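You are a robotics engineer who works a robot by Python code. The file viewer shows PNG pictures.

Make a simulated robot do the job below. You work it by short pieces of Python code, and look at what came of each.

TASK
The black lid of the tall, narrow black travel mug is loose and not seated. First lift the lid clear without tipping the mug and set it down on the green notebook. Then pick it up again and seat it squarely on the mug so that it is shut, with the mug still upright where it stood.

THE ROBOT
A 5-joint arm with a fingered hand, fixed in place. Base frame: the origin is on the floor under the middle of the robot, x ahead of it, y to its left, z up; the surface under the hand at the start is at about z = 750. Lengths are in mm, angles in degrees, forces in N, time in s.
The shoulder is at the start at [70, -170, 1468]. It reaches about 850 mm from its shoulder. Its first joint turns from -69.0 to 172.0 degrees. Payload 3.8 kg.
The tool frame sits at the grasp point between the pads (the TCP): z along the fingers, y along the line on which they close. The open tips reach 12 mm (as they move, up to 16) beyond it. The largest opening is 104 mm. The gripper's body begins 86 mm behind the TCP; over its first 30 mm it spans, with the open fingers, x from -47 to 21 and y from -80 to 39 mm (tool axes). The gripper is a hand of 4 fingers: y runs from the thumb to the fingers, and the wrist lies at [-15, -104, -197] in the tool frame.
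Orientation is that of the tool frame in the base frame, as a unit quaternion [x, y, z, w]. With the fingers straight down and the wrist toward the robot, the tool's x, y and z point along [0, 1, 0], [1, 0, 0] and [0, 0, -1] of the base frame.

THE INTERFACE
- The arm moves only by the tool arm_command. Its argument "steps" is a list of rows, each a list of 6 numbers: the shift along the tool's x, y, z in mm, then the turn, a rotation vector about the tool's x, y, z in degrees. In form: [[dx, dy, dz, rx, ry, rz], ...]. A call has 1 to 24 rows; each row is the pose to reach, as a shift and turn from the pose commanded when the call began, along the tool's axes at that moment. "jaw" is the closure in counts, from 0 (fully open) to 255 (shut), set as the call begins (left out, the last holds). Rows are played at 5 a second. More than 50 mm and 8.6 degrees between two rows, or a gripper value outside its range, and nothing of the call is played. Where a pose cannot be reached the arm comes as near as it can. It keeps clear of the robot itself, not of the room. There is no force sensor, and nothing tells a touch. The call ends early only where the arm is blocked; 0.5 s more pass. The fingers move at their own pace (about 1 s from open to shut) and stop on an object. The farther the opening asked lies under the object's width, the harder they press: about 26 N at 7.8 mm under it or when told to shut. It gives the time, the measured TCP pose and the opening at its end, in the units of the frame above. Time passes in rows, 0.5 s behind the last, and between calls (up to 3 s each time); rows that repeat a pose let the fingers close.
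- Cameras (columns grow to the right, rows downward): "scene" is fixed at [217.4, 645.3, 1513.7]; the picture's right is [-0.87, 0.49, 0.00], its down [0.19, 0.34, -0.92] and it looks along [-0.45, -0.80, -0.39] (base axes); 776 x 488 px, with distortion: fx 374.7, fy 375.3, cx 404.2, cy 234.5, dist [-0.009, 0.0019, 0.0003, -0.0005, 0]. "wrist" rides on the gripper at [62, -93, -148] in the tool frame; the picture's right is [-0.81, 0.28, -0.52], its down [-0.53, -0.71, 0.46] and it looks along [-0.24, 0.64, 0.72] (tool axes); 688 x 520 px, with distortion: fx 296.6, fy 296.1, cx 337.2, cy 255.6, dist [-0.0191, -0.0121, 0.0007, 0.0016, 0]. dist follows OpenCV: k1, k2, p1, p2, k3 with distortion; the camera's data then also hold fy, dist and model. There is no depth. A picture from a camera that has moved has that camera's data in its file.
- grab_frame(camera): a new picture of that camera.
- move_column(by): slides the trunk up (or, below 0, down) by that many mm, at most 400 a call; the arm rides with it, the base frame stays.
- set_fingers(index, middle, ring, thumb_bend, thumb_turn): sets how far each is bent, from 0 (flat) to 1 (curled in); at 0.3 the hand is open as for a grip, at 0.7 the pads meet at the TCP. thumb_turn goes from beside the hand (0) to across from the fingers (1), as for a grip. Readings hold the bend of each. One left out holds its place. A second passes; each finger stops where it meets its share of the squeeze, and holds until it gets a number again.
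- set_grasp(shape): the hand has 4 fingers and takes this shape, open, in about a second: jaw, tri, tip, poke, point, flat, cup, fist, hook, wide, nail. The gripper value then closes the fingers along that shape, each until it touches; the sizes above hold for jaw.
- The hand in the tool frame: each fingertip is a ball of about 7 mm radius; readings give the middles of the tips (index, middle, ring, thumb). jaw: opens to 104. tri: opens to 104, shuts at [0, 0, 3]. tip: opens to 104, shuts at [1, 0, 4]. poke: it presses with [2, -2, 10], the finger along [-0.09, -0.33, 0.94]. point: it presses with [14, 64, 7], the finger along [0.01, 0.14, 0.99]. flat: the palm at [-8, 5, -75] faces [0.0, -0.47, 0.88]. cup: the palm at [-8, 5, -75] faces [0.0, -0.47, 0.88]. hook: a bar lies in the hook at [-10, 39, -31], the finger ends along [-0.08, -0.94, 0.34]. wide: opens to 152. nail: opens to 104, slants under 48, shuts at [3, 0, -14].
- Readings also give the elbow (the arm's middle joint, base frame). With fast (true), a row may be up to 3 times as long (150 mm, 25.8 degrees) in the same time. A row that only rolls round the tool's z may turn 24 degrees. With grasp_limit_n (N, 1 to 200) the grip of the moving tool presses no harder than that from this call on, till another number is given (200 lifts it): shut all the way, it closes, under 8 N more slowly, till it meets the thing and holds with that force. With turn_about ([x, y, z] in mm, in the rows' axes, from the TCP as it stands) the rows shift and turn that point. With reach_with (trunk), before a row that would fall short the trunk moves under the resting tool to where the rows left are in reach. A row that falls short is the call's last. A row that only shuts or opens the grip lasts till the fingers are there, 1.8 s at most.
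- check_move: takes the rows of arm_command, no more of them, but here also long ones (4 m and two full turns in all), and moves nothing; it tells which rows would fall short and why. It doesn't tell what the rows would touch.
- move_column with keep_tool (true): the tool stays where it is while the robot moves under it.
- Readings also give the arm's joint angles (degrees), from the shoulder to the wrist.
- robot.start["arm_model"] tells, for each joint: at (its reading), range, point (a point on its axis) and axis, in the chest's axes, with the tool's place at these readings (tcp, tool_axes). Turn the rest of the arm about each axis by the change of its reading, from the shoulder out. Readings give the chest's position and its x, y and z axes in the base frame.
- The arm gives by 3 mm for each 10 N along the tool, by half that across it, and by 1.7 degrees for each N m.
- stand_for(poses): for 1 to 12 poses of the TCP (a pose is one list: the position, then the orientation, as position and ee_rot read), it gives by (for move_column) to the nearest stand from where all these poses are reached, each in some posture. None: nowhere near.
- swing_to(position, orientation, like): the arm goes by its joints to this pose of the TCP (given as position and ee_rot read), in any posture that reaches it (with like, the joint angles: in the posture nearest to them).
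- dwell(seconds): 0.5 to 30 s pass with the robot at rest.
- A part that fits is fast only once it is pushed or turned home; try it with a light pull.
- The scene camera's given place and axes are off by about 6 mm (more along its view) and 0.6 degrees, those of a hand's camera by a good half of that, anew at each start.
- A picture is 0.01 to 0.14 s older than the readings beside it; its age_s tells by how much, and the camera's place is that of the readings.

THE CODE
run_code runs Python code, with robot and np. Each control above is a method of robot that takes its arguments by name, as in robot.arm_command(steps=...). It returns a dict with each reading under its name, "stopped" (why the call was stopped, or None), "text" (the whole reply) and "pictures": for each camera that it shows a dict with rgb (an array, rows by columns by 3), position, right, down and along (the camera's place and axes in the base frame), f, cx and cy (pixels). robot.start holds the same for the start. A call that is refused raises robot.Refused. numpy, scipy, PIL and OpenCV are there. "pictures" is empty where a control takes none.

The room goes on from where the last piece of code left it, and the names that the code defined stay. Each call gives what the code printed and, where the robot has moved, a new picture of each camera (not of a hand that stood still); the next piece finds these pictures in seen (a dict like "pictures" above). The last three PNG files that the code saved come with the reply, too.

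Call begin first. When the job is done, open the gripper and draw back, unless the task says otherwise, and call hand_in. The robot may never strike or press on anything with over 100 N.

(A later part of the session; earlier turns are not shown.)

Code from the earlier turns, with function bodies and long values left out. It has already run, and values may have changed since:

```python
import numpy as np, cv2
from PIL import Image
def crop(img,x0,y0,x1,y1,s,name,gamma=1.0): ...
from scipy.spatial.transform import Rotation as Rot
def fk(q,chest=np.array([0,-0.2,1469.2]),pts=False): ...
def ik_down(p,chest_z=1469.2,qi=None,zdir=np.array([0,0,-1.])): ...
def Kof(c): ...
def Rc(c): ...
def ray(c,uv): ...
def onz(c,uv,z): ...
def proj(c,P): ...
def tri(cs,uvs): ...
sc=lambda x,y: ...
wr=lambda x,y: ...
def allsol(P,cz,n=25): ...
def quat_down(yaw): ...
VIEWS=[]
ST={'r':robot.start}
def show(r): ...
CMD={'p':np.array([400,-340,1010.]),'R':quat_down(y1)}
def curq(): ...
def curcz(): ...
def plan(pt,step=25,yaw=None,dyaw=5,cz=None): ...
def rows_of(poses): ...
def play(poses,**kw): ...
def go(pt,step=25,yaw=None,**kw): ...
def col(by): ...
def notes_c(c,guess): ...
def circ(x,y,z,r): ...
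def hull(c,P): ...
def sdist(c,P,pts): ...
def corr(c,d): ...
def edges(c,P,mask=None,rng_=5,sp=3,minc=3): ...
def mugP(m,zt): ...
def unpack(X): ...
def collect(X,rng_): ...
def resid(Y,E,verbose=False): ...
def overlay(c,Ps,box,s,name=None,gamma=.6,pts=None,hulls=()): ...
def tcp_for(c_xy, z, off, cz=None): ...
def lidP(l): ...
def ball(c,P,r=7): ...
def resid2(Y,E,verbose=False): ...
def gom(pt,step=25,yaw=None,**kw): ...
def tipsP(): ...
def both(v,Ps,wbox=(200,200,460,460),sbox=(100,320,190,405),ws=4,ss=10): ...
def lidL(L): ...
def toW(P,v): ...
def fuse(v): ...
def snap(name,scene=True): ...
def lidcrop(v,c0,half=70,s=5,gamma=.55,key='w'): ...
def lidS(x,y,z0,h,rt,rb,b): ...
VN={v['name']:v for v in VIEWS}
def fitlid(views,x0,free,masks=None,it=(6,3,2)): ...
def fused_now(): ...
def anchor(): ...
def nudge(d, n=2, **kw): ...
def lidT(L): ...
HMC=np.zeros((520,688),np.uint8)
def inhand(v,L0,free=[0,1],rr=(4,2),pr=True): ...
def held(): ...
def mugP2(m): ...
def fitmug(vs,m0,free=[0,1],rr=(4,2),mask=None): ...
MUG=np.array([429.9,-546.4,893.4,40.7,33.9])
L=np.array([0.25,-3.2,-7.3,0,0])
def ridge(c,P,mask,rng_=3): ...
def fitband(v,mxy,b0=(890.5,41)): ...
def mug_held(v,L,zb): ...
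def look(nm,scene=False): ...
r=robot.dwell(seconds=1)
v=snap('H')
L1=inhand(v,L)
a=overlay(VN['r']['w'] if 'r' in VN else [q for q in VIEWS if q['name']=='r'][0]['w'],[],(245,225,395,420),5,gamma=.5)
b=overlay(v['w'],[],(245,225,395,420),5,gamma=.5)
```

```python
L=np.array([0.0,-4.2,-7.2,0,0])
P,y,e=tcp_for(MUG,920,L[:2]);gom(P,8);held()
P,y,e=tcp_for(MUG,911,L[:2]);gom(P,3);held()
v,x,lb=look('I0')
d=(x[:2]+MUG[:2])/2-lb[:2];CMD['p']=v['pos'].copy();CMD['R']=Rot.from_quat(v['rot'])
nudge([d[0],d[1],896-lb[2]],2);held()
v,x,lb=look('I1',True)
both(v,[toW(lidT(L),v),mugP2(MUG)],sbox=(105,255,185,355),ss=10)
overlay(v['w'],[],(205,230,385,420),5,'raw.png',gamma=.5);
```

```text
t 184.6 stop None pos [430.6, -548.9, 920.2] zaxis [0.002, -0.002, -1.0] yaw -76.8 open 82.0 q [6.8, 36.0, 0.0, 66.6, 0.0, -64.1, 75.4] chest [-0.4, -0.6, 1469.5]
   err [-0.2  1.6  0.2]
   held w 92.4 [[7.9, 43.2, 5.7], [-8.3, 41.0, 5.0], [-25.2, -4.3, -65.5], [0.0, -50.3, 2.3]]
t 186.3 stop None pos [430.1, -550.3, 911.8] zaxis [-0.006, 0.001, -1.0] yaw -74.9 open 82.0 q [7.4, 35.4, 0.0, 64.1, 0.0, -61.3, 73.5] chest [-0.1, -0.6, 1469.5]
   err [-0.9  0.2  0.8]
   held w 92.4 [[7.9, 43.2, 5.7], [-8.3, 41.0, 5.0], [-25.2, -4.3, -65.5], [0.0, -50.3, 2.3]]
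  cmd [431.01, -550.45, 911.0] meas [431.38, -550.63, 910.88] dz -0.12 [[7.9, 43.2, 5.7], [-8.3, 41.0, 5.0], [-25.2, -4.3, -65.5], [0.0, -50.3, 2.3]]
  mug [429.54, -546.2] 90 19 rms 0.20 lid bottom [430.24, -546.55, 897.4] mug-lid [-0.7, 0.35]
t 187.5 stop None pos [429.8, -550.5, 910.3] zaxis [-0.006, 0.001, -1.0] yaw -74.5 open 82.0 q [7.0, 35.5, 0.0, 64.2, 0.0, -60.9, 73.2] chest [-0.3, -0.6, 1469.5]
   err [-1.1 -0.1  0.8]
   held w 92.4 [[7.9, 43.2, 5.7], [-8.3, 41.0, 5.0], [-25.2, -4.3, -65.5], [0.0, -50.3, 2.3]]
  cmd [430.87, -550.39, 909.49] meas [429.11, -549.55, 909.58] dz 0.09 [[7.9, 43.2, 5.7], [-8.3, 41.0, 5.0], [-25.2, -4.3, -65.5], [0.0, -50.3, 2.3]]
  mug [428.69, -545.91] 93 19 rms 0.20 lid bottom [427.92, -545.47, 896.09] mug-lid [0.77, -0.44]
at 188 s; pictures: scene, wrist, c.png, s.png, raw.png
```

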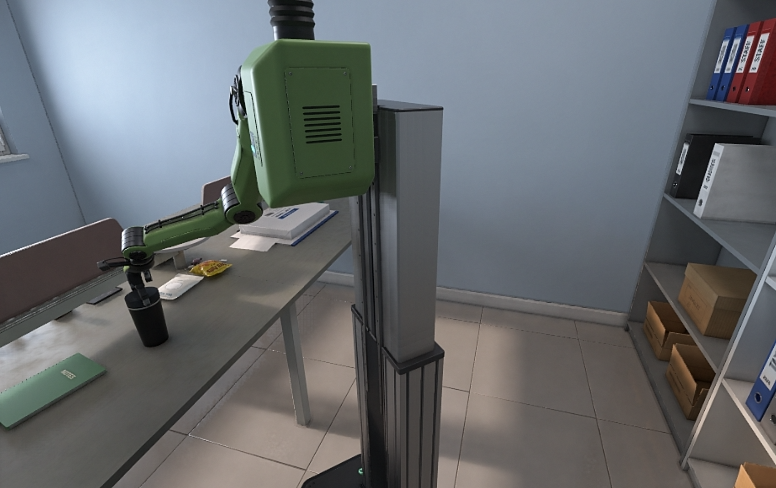

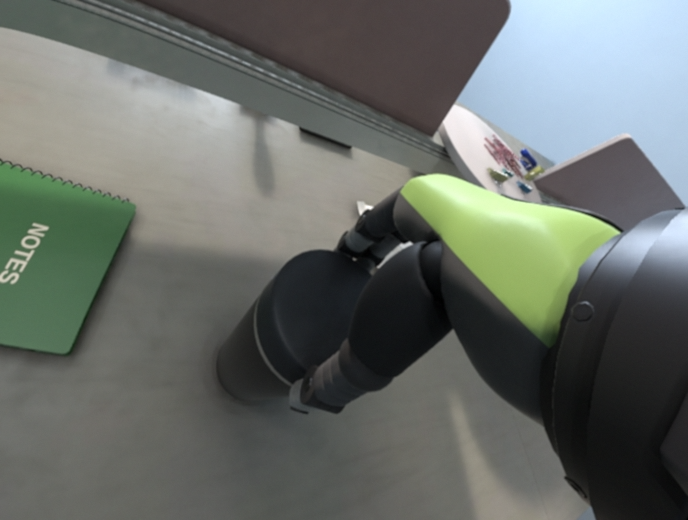

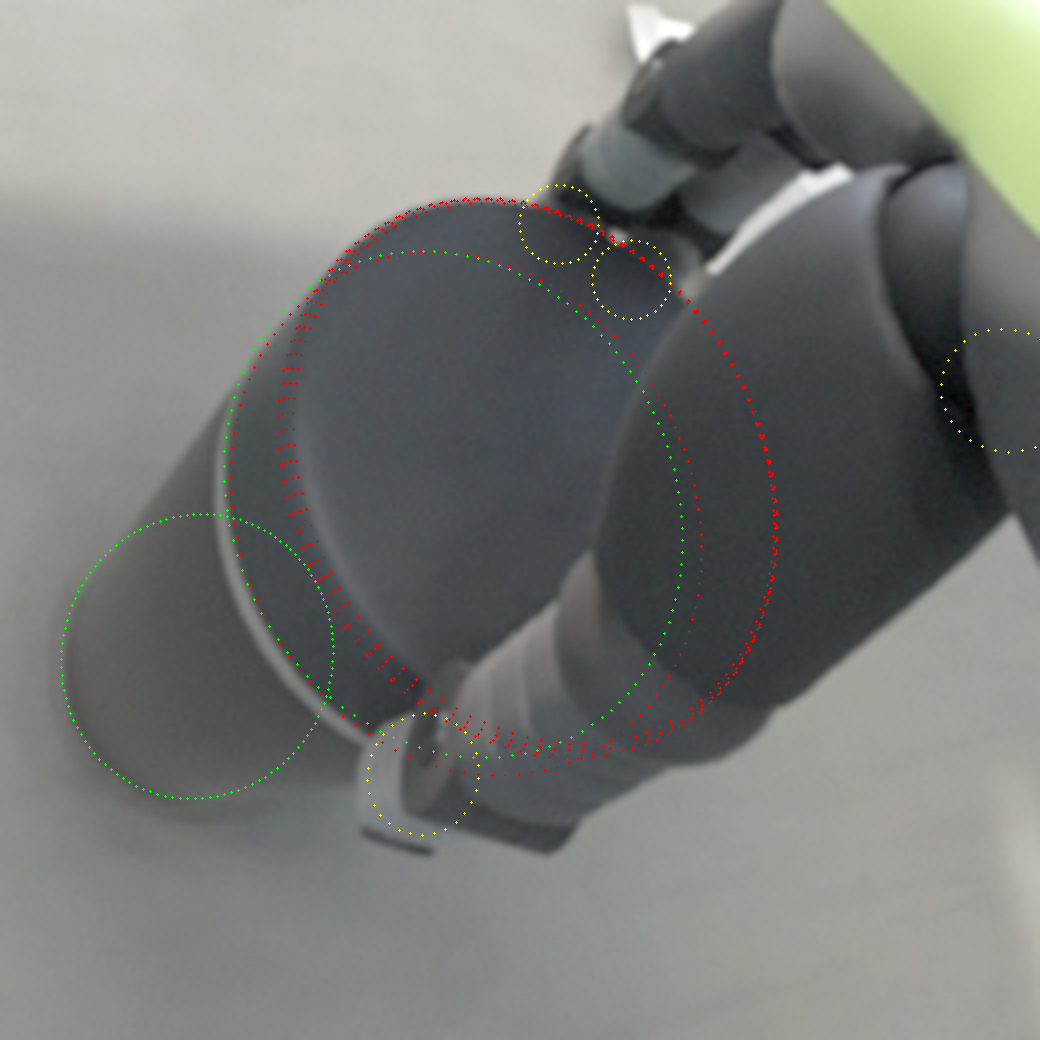

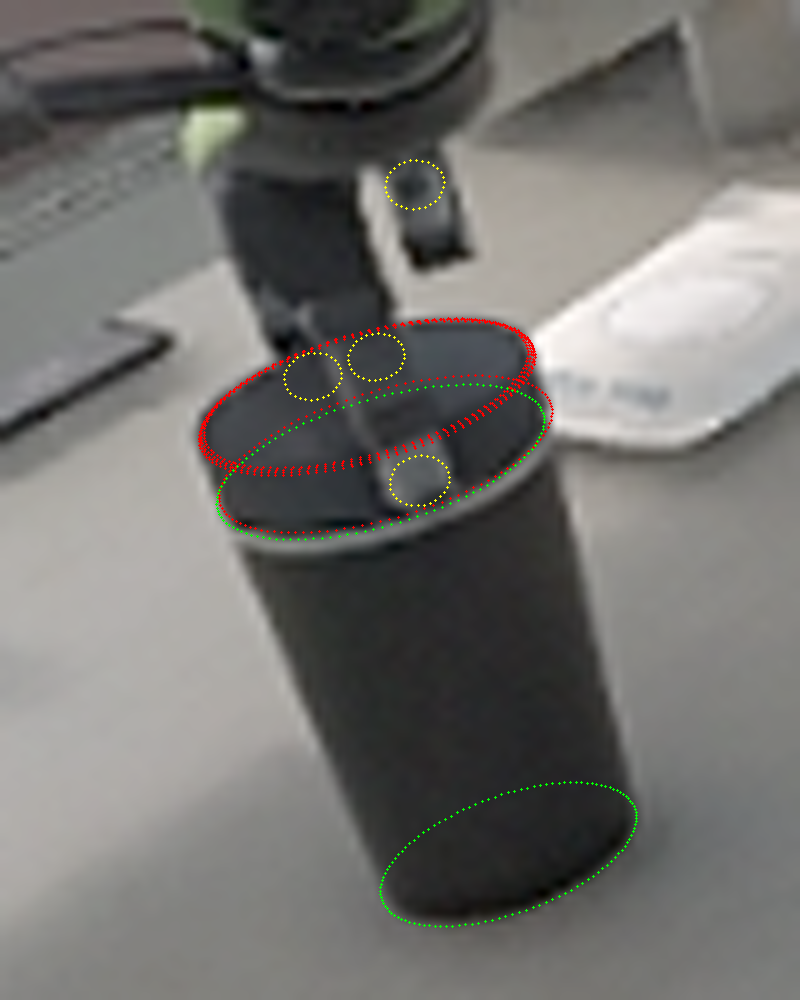

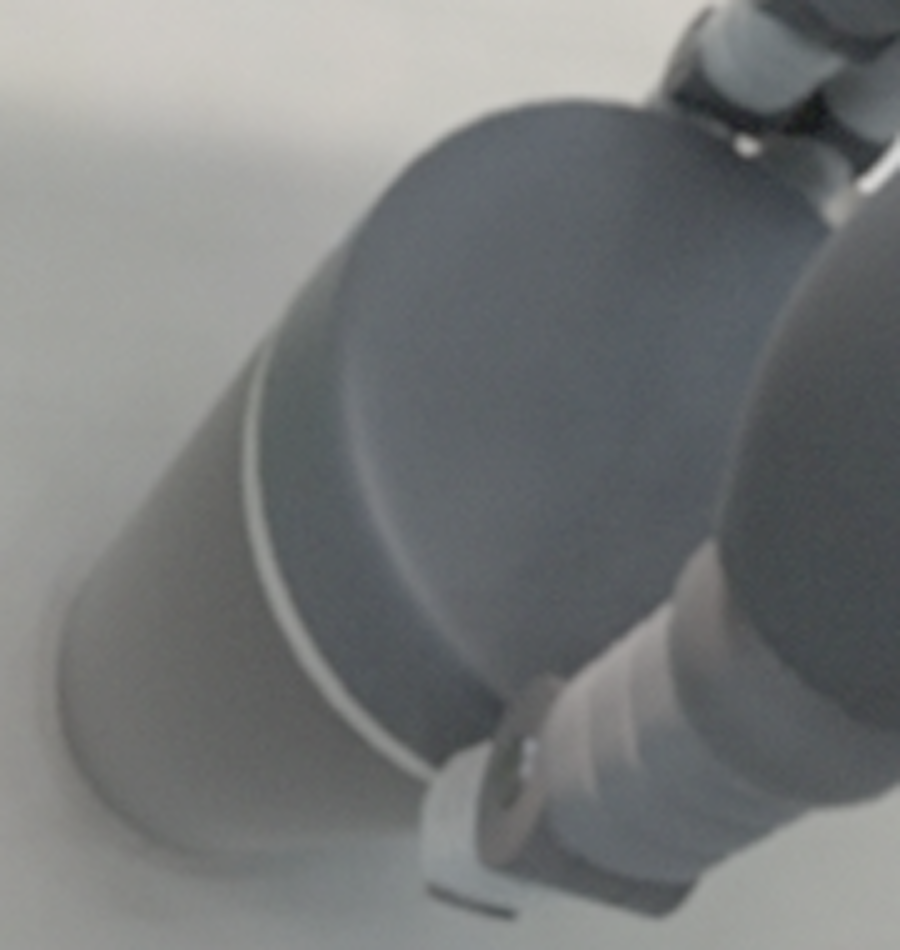

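```python
nudge([.4,-.7,-1.8],2);v,x,lb=look('J0')
nudge([0,0,-1.5],2);v,x,lb=look('J1',True)
both(v,[toW(lidT(L),v),mugP2(MUG)],sbox=(105,255,185,355),ss=10)
overlay(v['w'],[],(205,230,385,420),5,'raw.png',gamma=.5);
```

```text
t 188.6 stop None pos [431.3, -549.5, 909.4] zaxis [-0.006, 0.003, -1.0] yaw -74.0 open 82.0 q [7.2, 35.4, 0.0, 63.6, 0.0, -60.2, 72.8] chest [-0.2, -0.6, 1469.5]
   err [0.  1.6 1.7]
  cmd [431.27, -551.09, 907.69] meas [431.19, -551.31, 908.42] dz 0.74 [[7.9, 43.2, 5.7], [-8.3, 41.0, 5.0], [-25.2, -4.3, -65.5], [0.0, -50.3, 2.3]]
  mug [429.64, -546.83] 90 14 rms 0.20 lid bottom [429.97, -547.27, 894.93] mug-lid [-0.34, 0.43]
t 189.7 stop None pos [430.8, -549.9, 909.0] zaxis [-0.006, 0.001, -1.0] yaw -74.0 open 82.0 q [7.2, 35.4, 0.0, 63.5, 0.0, -59.9, 72.8] chest [-0.3, -0.2, 1469.5]
   err [-0.5  1.2  2.8]
  cmd [431.27, -551.09, 906.19] meas [429.36, -551.79, 906.83] dz 0.65 [[7.9, 43.2, 5.7], [-8.3, 41.0, 5.0], [-25.2, -4.3, -65.5], [0.0, -50.3, 2.3]]
  mug [428.43, -546.93] 89 21 rms 0.25 lid bottom [428.13, -547.74, 893.34] mug-lid [0.3, 0.81]
at 190 s; pictures: scene, wrist, c.png, s.png, raw.png
```

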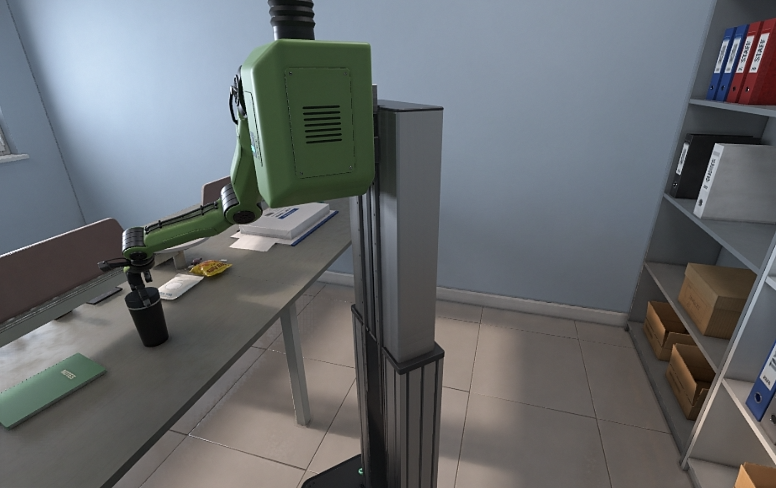

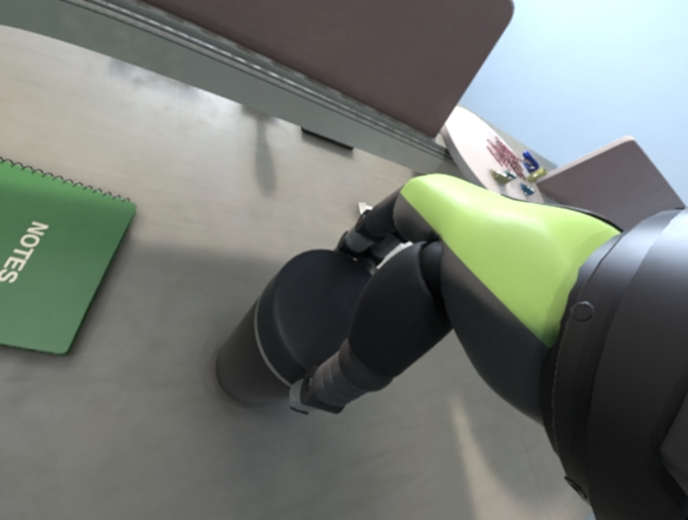

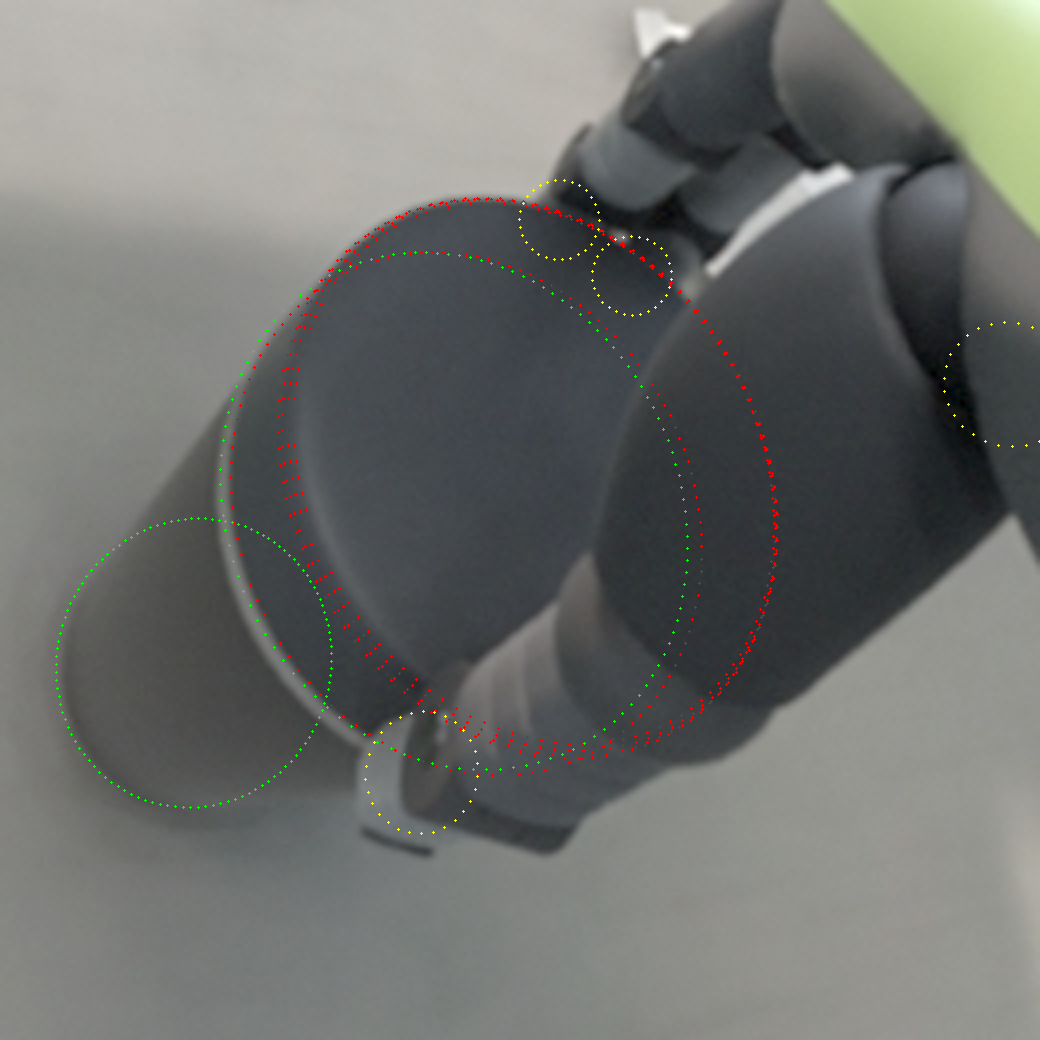

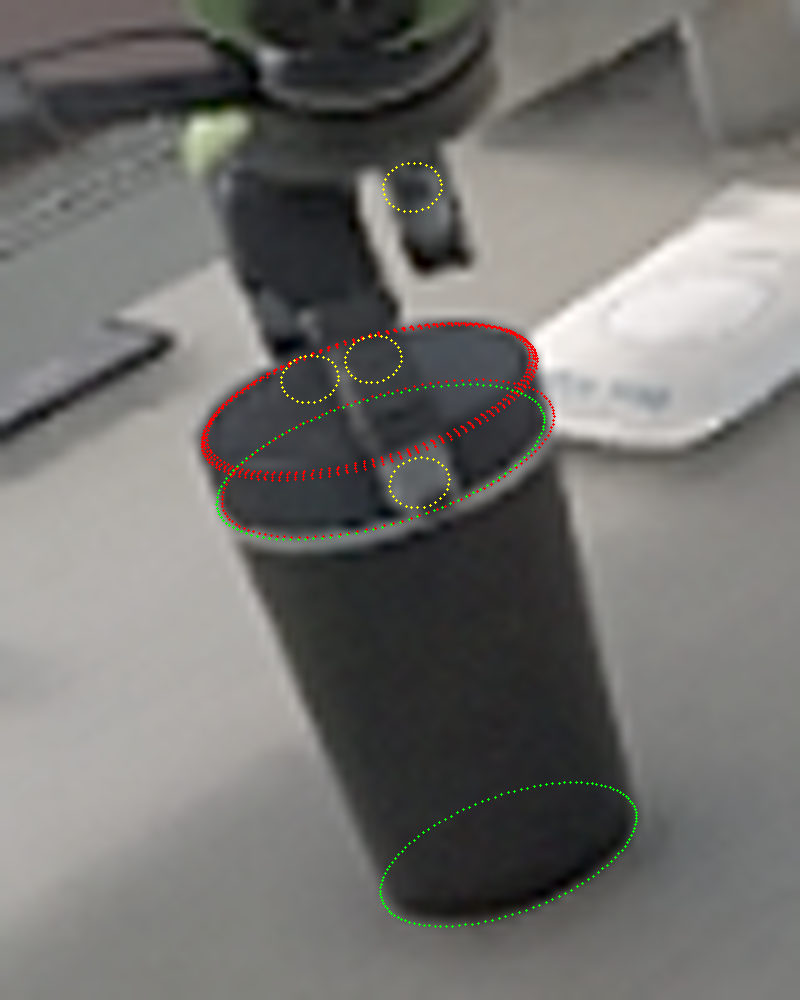

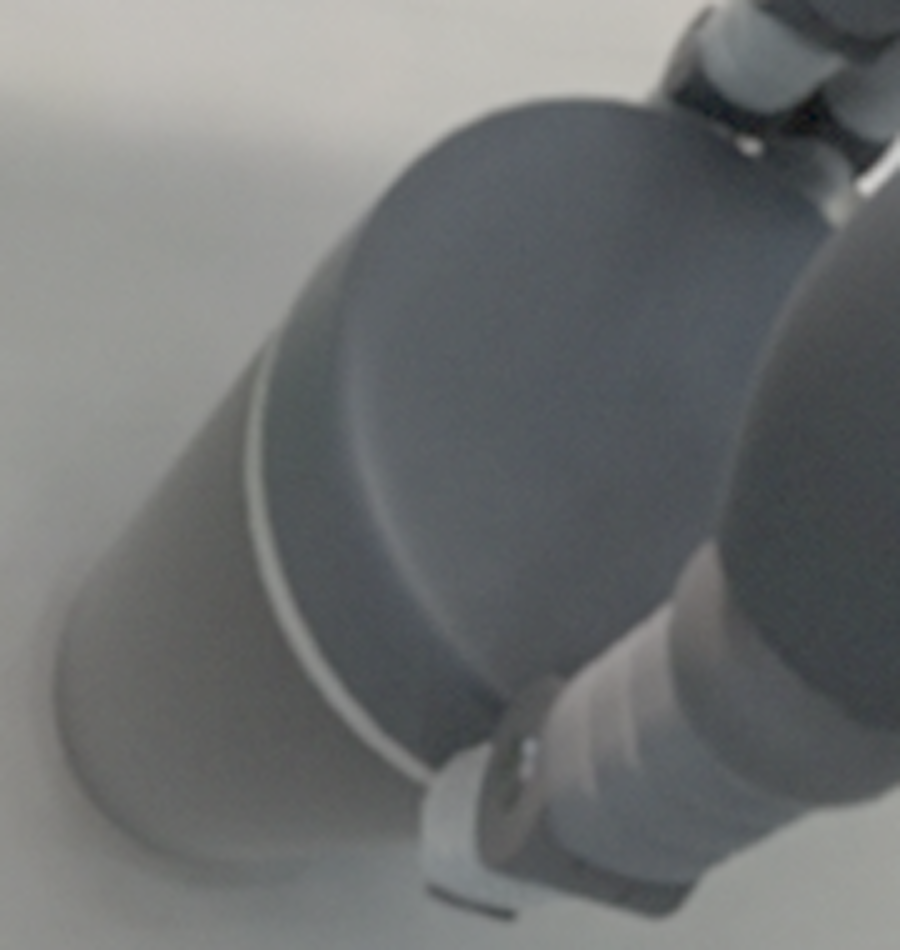

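```python
nudge([0,0,-1.2],2);v,x,lb=look('J2')
nudge([0,0,-1.2],2);v,x,lb=look('J3',True)
both(v,[toW(lidT(L),v),mugP2(MUG)],sbox=(105,255,185,355),ss=10)
overlay(v['w'],[],(205,230,385,420),5,'raw.png',gamma=.5);
```

```text
t 190.8 stop None pos [430.2, -552.3, 907.7] zaxis [-0.004, -0.001, -1.0] yaw -73.6 open 82.0 q [7.2, 35.4, 0.0, 63.1, 0.0, -59.3, 72.3] chest [-0.7, 0.0, 1469.5]
   err [-1.1 -1.2  2.7]
  cmd [431.27, -551.09, 904.99] meas [430.48, -552.18, 906.99] dz 2.00 [[7.9, 43.2, 5.7], [-8.3, 41.0, 5.0], [-25.2, -4.3, -65.5], [0.0, -50.3, 2.3]]
  mug [429.19, -547.24] 89 9 rms 0.31 lid bottom [429.26, -548.17, 893.49] mug-lid [-0.07, 0.93]
t 192.3 stop None pos [430.5, -551.5, 907.4] zaxis [-0.001, -0.004, -1.0] yaw -72.9 open 81.5 q [6.9, 35.4, 0.0, 63.4, 0.0, -58.9, 72.2] chest [-0.6, 0.0, 1469.5]
   err [-0.8 -0.4  3.6]
  cmd [431.27, -551.09, 903.79] meas [430.57, -551.51, 906.14] dz 2.35 [[7.9, 43.2, 5.7], [-8.3, 41.0, 5.0], [-25.2, -4.3, -65.5], [0.0, -50.3, 2.3]]
  mug [429.33, -546.65] 90 8 rms 0.20 lid bottom [429.32, -547.54, 892.63] mug-lid [0.01, 0.89]
at 193 s; pictures: scene, wrist, c.png, s.png, raw.png
```

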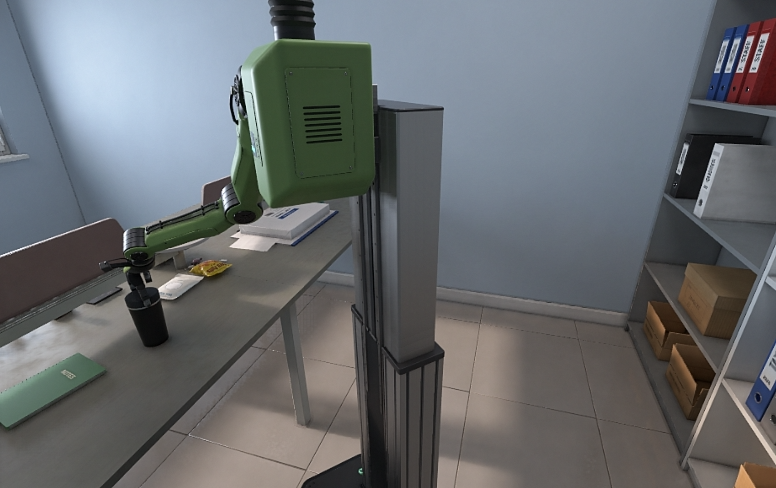

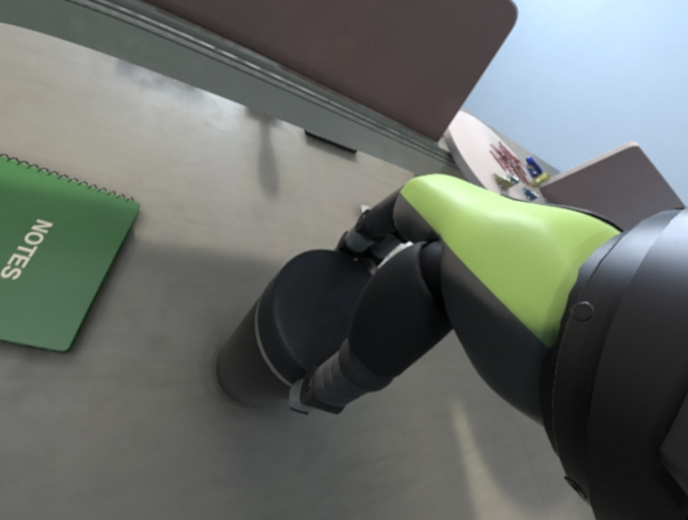

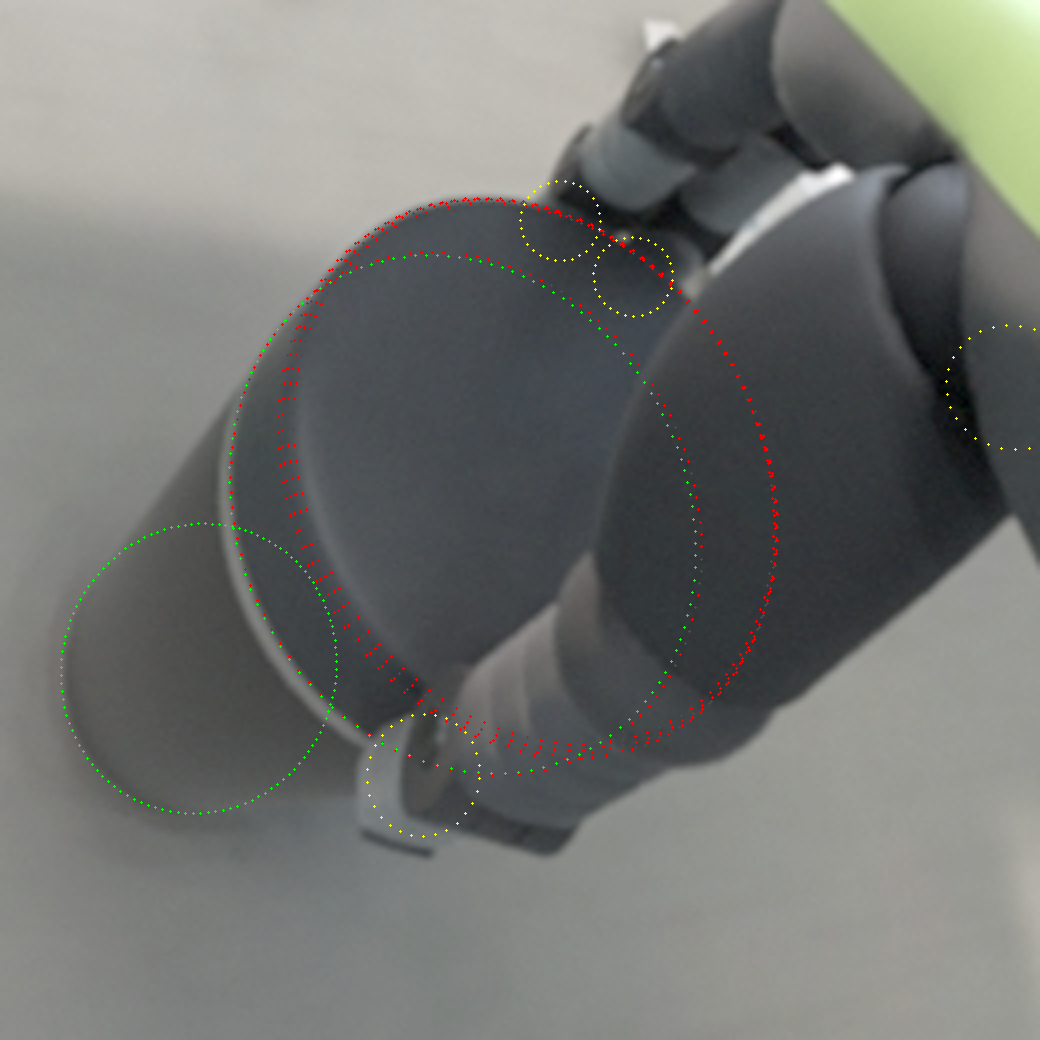

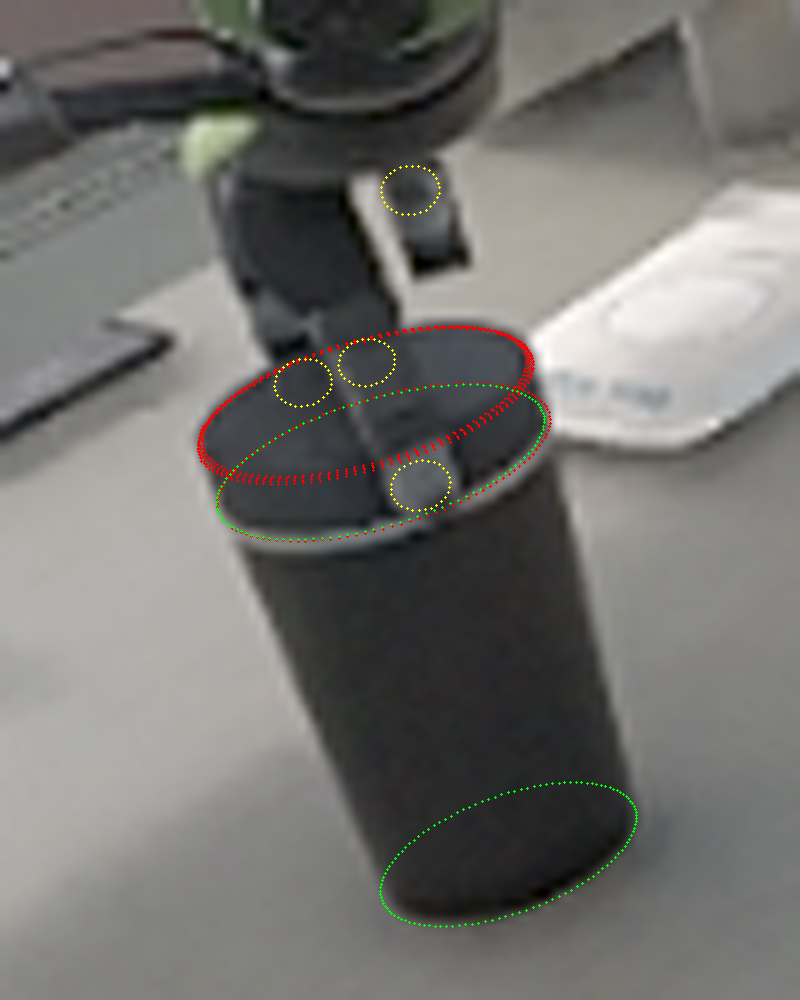

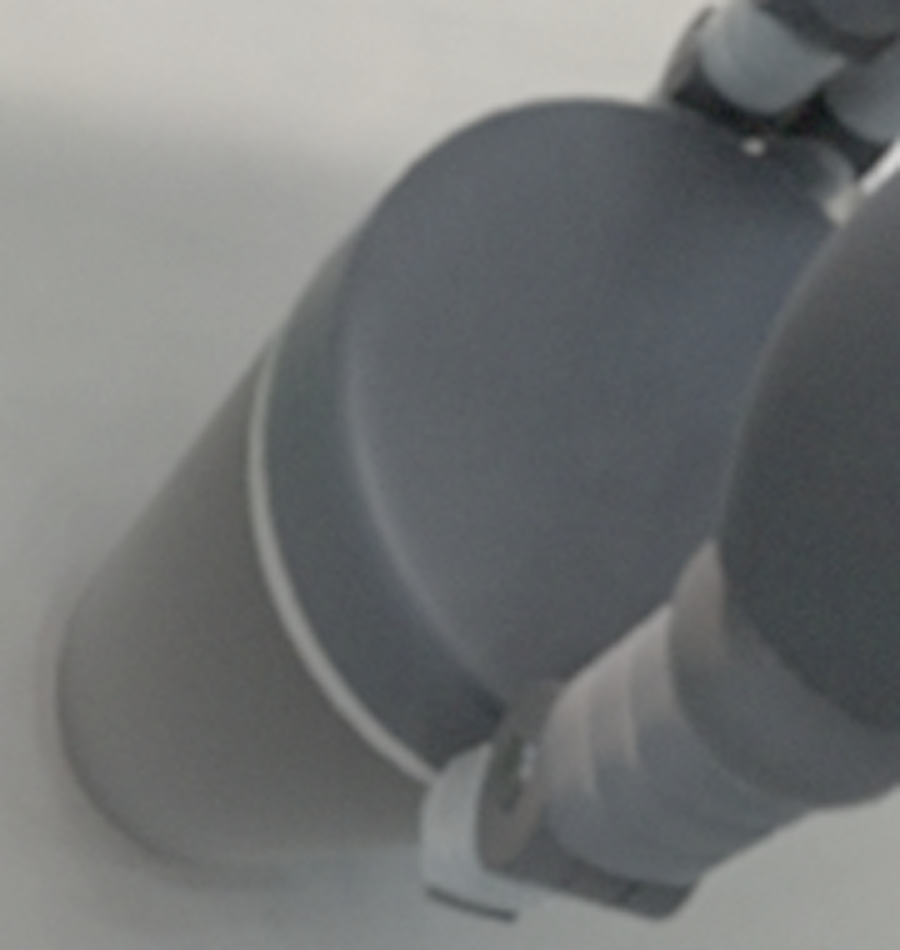

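```python
nudge([0,0,4.5],3)
nudge([0,.7,0],1);v,x,lb=look('K0')
overlay(v['w'],[],(205,230,385,420),5,'raw0.png',gamma=.5);
```

```text
t 193.8 stop None pos [431.7, -549.9, 908.6] zaxis [0.002, 0.002, -1.0] yaw -74.0 open 83.2 q [7.1, 35.4, 0.0, 63.8, 0.0, -60.1, 73.0] chest [-0.1, -0.6, 1469.4]
   err [0.4 1.2 0.3]
t 194.4 stop None pos [430.3, -549.1, 908.4] zaxis [0.002, 0.002, -1.0] yaw -74.0 open 82.8 q [6.9, 35.3, 0.0, 64.1, 0.0, -60.2, 73.1] chest [-0.2, -0.5, 1469.5]
   err [-1.   1.3  0.1]
  cmd [431.27, -550.39, 908.29] meas [430.94, -549.64, 907.75] dz -0.54 [[8.4, 44.0, 5.9], [-9.1, 41.2, 5.2], [-25.2, -4.3, -65.5], [-0.2, -49.2, 3.6]]
  mug [429.38, -546.47] 87 0 rms 0.22 lid bottom [429.8, -545.56, 894.26] mug-lid [-0.42, -0.9]
at 195 s; pictures: scene, wrist, raw0.png
```

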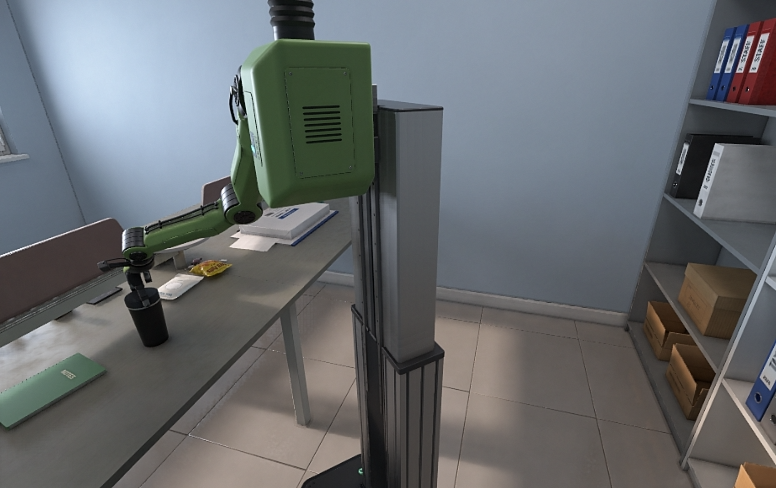

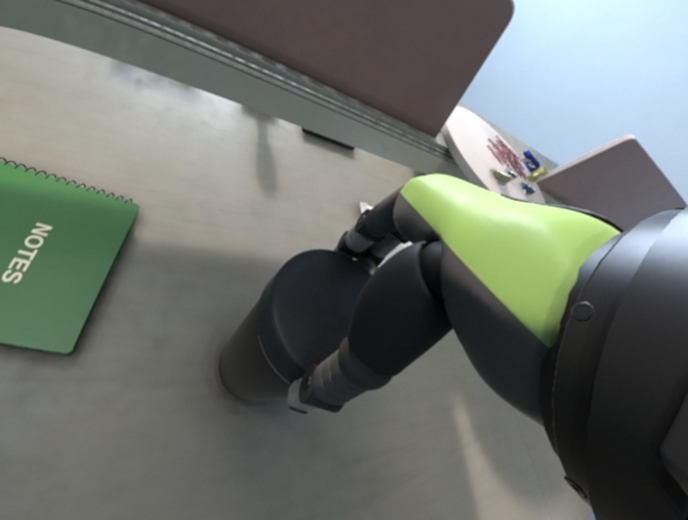

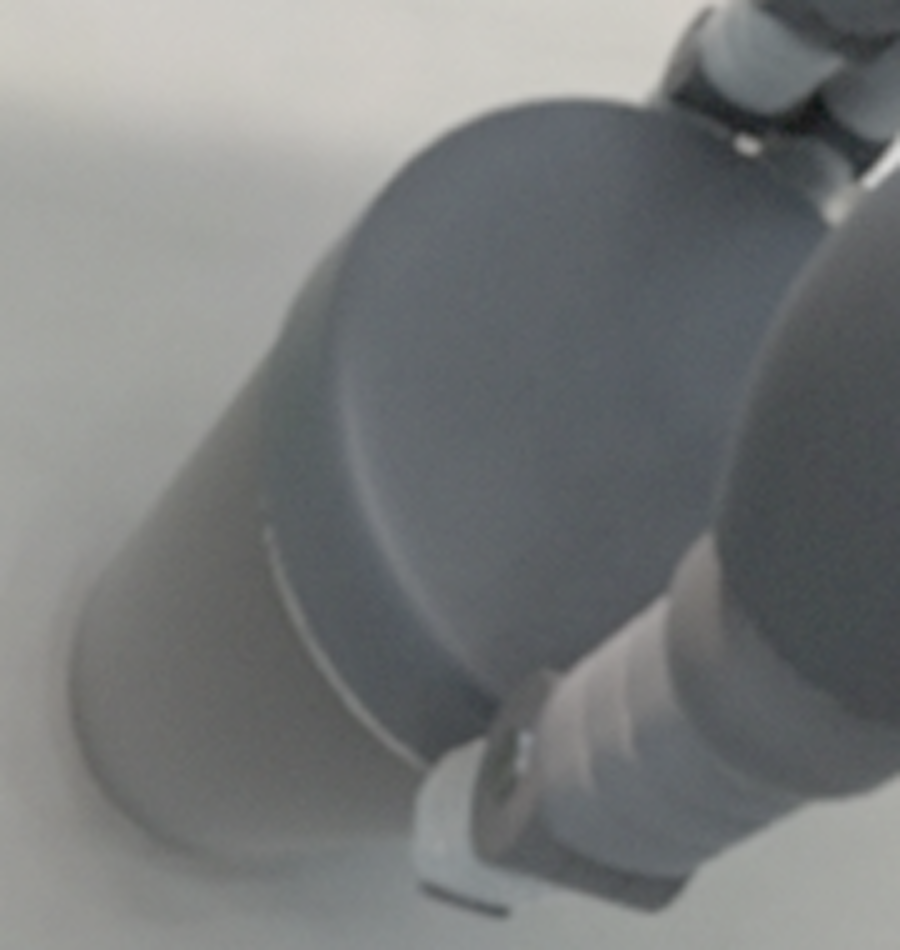

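```python
HM_save=HMC.copy()
HMF=HMC.copy();HMF[296:,:]=1
def lid_far(v,L):
    global HMC
    HMC=HMF
    try: return inhand(v,L)
    finally: HMC=HM_save
for nm in ('H','I1','J1','J3','K0'):
    print(nm,end='');lid_far([q for q in VIEWS if q['name']==nm][0],L)
nudge([-.8,0,-2],2);v,x,lb=look('K1',True);L2_=lid_far(v,L)
overlay(v['w'],[],(205,230,385,420),5,'raw.png',gamma=.5);
```

```text
H  inhand [0.05, -4.3, -7.2, 0.0, 0.0] rms 0.13 57
I1  inhand [0.13, -4.45, -7.2, 0.0, 0.0] rms 0.33 58
J1  inhand [0.02, -4.09, -7.2, 0.0, 0.0] rms 0.24 58
J3  inhand [-0.21, -3.97, -7.2, 0.0, 0.0] rms 0.26 58
K0  inhand [0.37, -4.33, -7.2, 0.0, 0.0] rms 0.18 58
t 195.5 stop None pos [430.5, -549.9, 907.6] zaxis [0.004, 0.003, -1.0] yaw -74.0 open 82.5 q [7.1, 35.3, 0.0, 63.4, 0.0, -59.6, 73.0] chest [-0.5, 0.1, 1469.5]
   err [0.  0.5 1.3]
  cmd [430.47, -550.39, 906.29] meas [429.7, -550.5, 906.9] dz 0.61 [[8.4, 44.0, 5.9], [-9.1, 41.2, 5.2], [-25.2, -4.3, -65.5], [-0.2, -50.4, 3.1]]
  mug [428.58, -546.08] 86 0 rms 0.24 lid bottom [428.57, -546.44, 893.4] mug-lid [0.01, 0.36]
  inhand [0.2, -4.13, -7.2, 0.0, 0.0] rms 0.18 59
at 196 s; pictures: scene, wrist, raw.png
```

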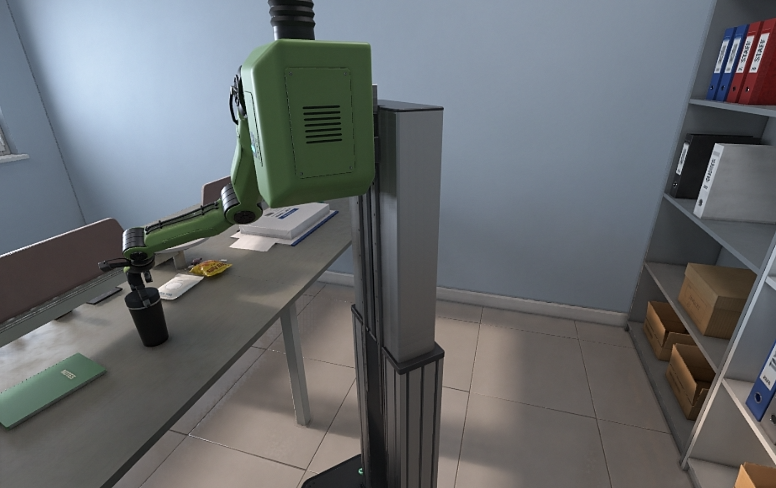

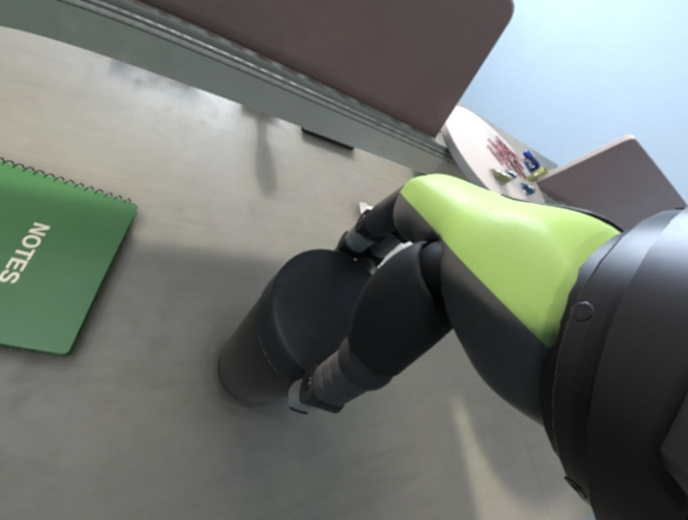

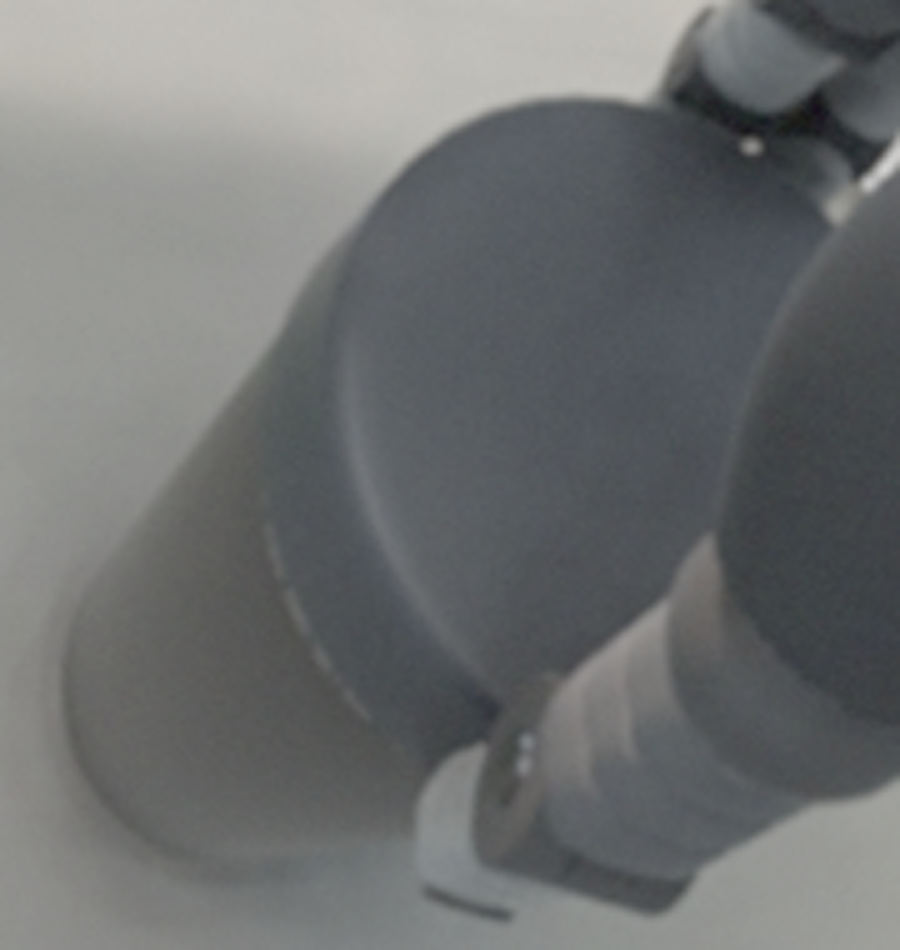

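```python
nudge([-.35,-.55,0.3],1);v,x,lb=look('K2',True)
a=overlay(v['w'],[],(205,230,385,420),4,gamma=.5)
r=robot.arm_command(steps=[[0]*6]*2,jaw=0);show(r);print(r['fingertips'])
v=snap('K3');b=overlay(v['w'],[],(205,230,385,420),4,gamma=.5)
Image.fromarray(np.hstack([a,b])).save('cmp.png')
```

```text
t 197.3 stop None pos [428.5, -550.0, 906.8] zaxis [0.004, 0.003, -1.0] yaw -74.0 open 82.4 q [6.9, 35.4, 0.0, 63.7, 0.0, -59.8, 73.2] chest [-0.5, -0.2, 1469.5]
   err [-1.6  0.9  0.2]
  cmd [430.12, -550.94, 906.59] meas [429.07, -550.25, 906.5] dz -0.08 [[8.0, 42.0, 5.9], [-9.1, 41.2, 5.2], [-25.2, -4.3, -65.5], [-0.2, -50.4, 3.1]]
  mug [429.15, -546.36] 91 3 rms 0.21 lid bottom [427.94, -546.18, 893.01] mug-lid [1.21, -0.18]
t 203.5 stop None pos [429.7, -550.6, 906.0] zaxis [0.003, 0.005, -1.0] yaw -74.0 open 98.1 q [7.0, 35.3, 0.0, 63.5, 0.0, -59.7, 73.1] chest [-0.2, -0.6, 1469.5]
[[7.9, 53.5, 4.1], [-8.8, 59.3, 3.9], [-25.1, -6.9, -55.0], [-0.4, -59.6, 1.7]]
at 204 s; pictures: scene, wrist, cmp.png
```

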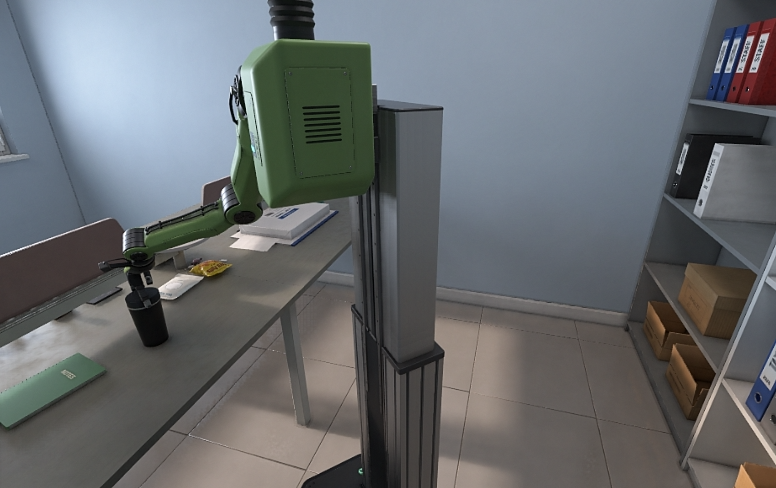

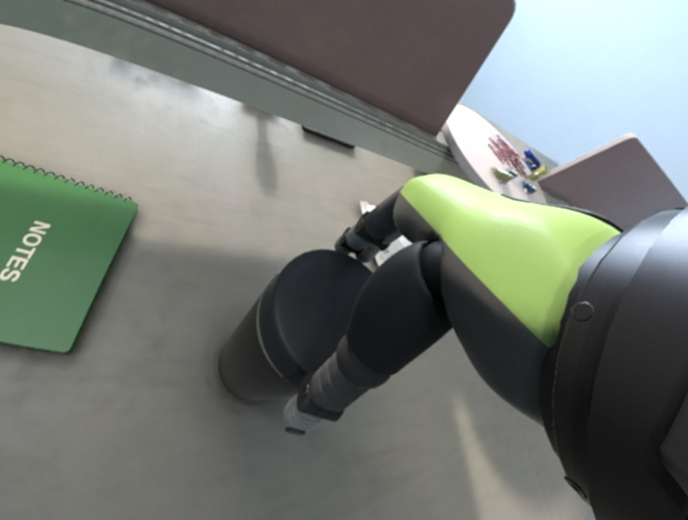

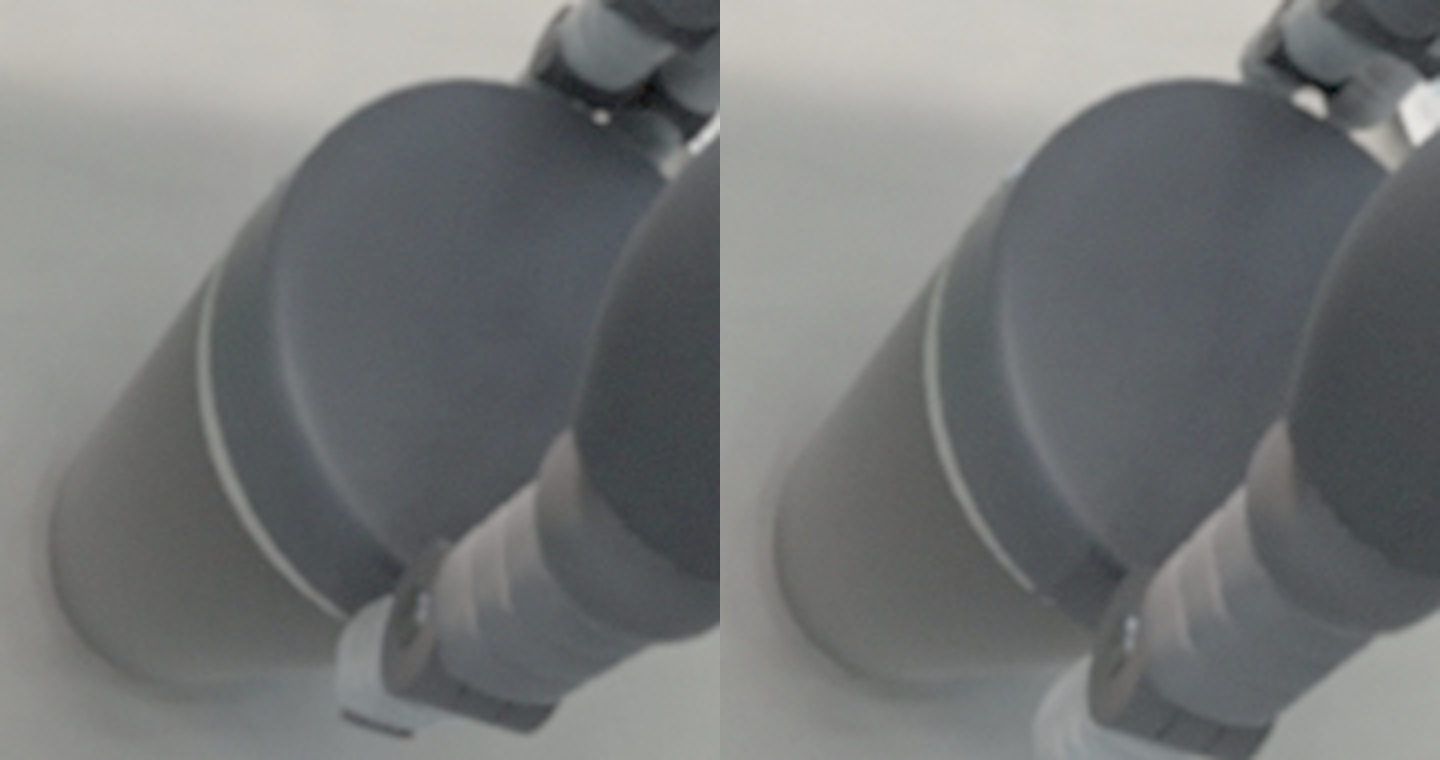

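```python
nudge([0,0,40],8)
VS=[]
for nm,P in (('L0',[385,-495,950]),('L1',[500,-560,945]),('L2',[400,-590,950]),('L3',[340,-440,900])):
    if nm=='L3': gom([380,-480,950],15)
    gom(P,15);r=robot.dwell(seconds=.7);ST['r']=r;VS.append(snap(nm))
c0=[430,-546,880]
ims=[lidcrop(q,c0,85,4,.55) for q in VS]
Image.fromarray(np.vstack([np.hstack(ims[:2]),np.hstack(ims[2:])])).save('cmp.png')
Image.fromarray(lidcrop(VS[1],[430,-546,850],40,11,.6,key='s')).save('s.png')
```

```text
t 207.9 stop None pos [428.7, -551.8, 946.7] zaxis [-0.002, -0.0, -1.0] yaw -85.5 open 98.1 q [8.4, 36.9, 0.0, 69.9, 0.0, -74.0, 81.2] chest [-0.2, -0.5, 1469.5]
   err [-1.4 -0.9  0.1]
t 209.7 stop None pos [386.2, -493.5, 950.0] zaxis [0.004, 0.002, -1.0] yaw -82.2 open 98.1 q [-5.0, 37.0, 0.0, 89.6, 0.0, -80.9, 87.0] chest [1.6, -0.5, 1470.3]
   err [1.2 1.5 0. ]
t 213.4 stop None pos [501.4, -559.2, 945.6] zaxis [-0.005, 0.003, -1.0] yaw -68.7 open 98.1 q [20.4, 34.1, 0.0, 54.0, 0.0, -58.4, 60.9] chest [0.2, -0.5, 1471.2]
   err [1.4 0.8 0.6]
t 217.1 stop None pos [402.4, -590.6, 951.7] zaxis [0.006, -0.001, -1.0] yaw -109.5 open 98.1 q [15.0, 38.3, 0.0, 58.7, 0.0, -82.2, 96.6] chest [-0.5, 0.2, 1470.3]
   err [ 2.4 -0.6  1.7]
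t 220.7 stop None pos [379.2, -481.1, 950.5] zaxis [0.0, -0.002, -1.0] yaw -75.9 open 98.1 q [-8.7, 37.4, 0.0, 93.9, 0.0, -78.5, 84.0] chest [-0.5, 0.2, 1470.3]
   err [-0.8 -1.1  0.5]
t 222.6 stop None pos [341.0, -439.7, 899.1] zaxis [-0.003, 0.003, -1.0] yaw -46.8 open 98.1 q [-21.9, 36.4, 0.0, 95.2, 0.0, -52.4, 67.0] chest [-0.8, 0.3, 1470.3]
   err [ 1.   0.3 -0.9]
at 224 s; pictures: scene, wrist, cmp.png, s.png
```

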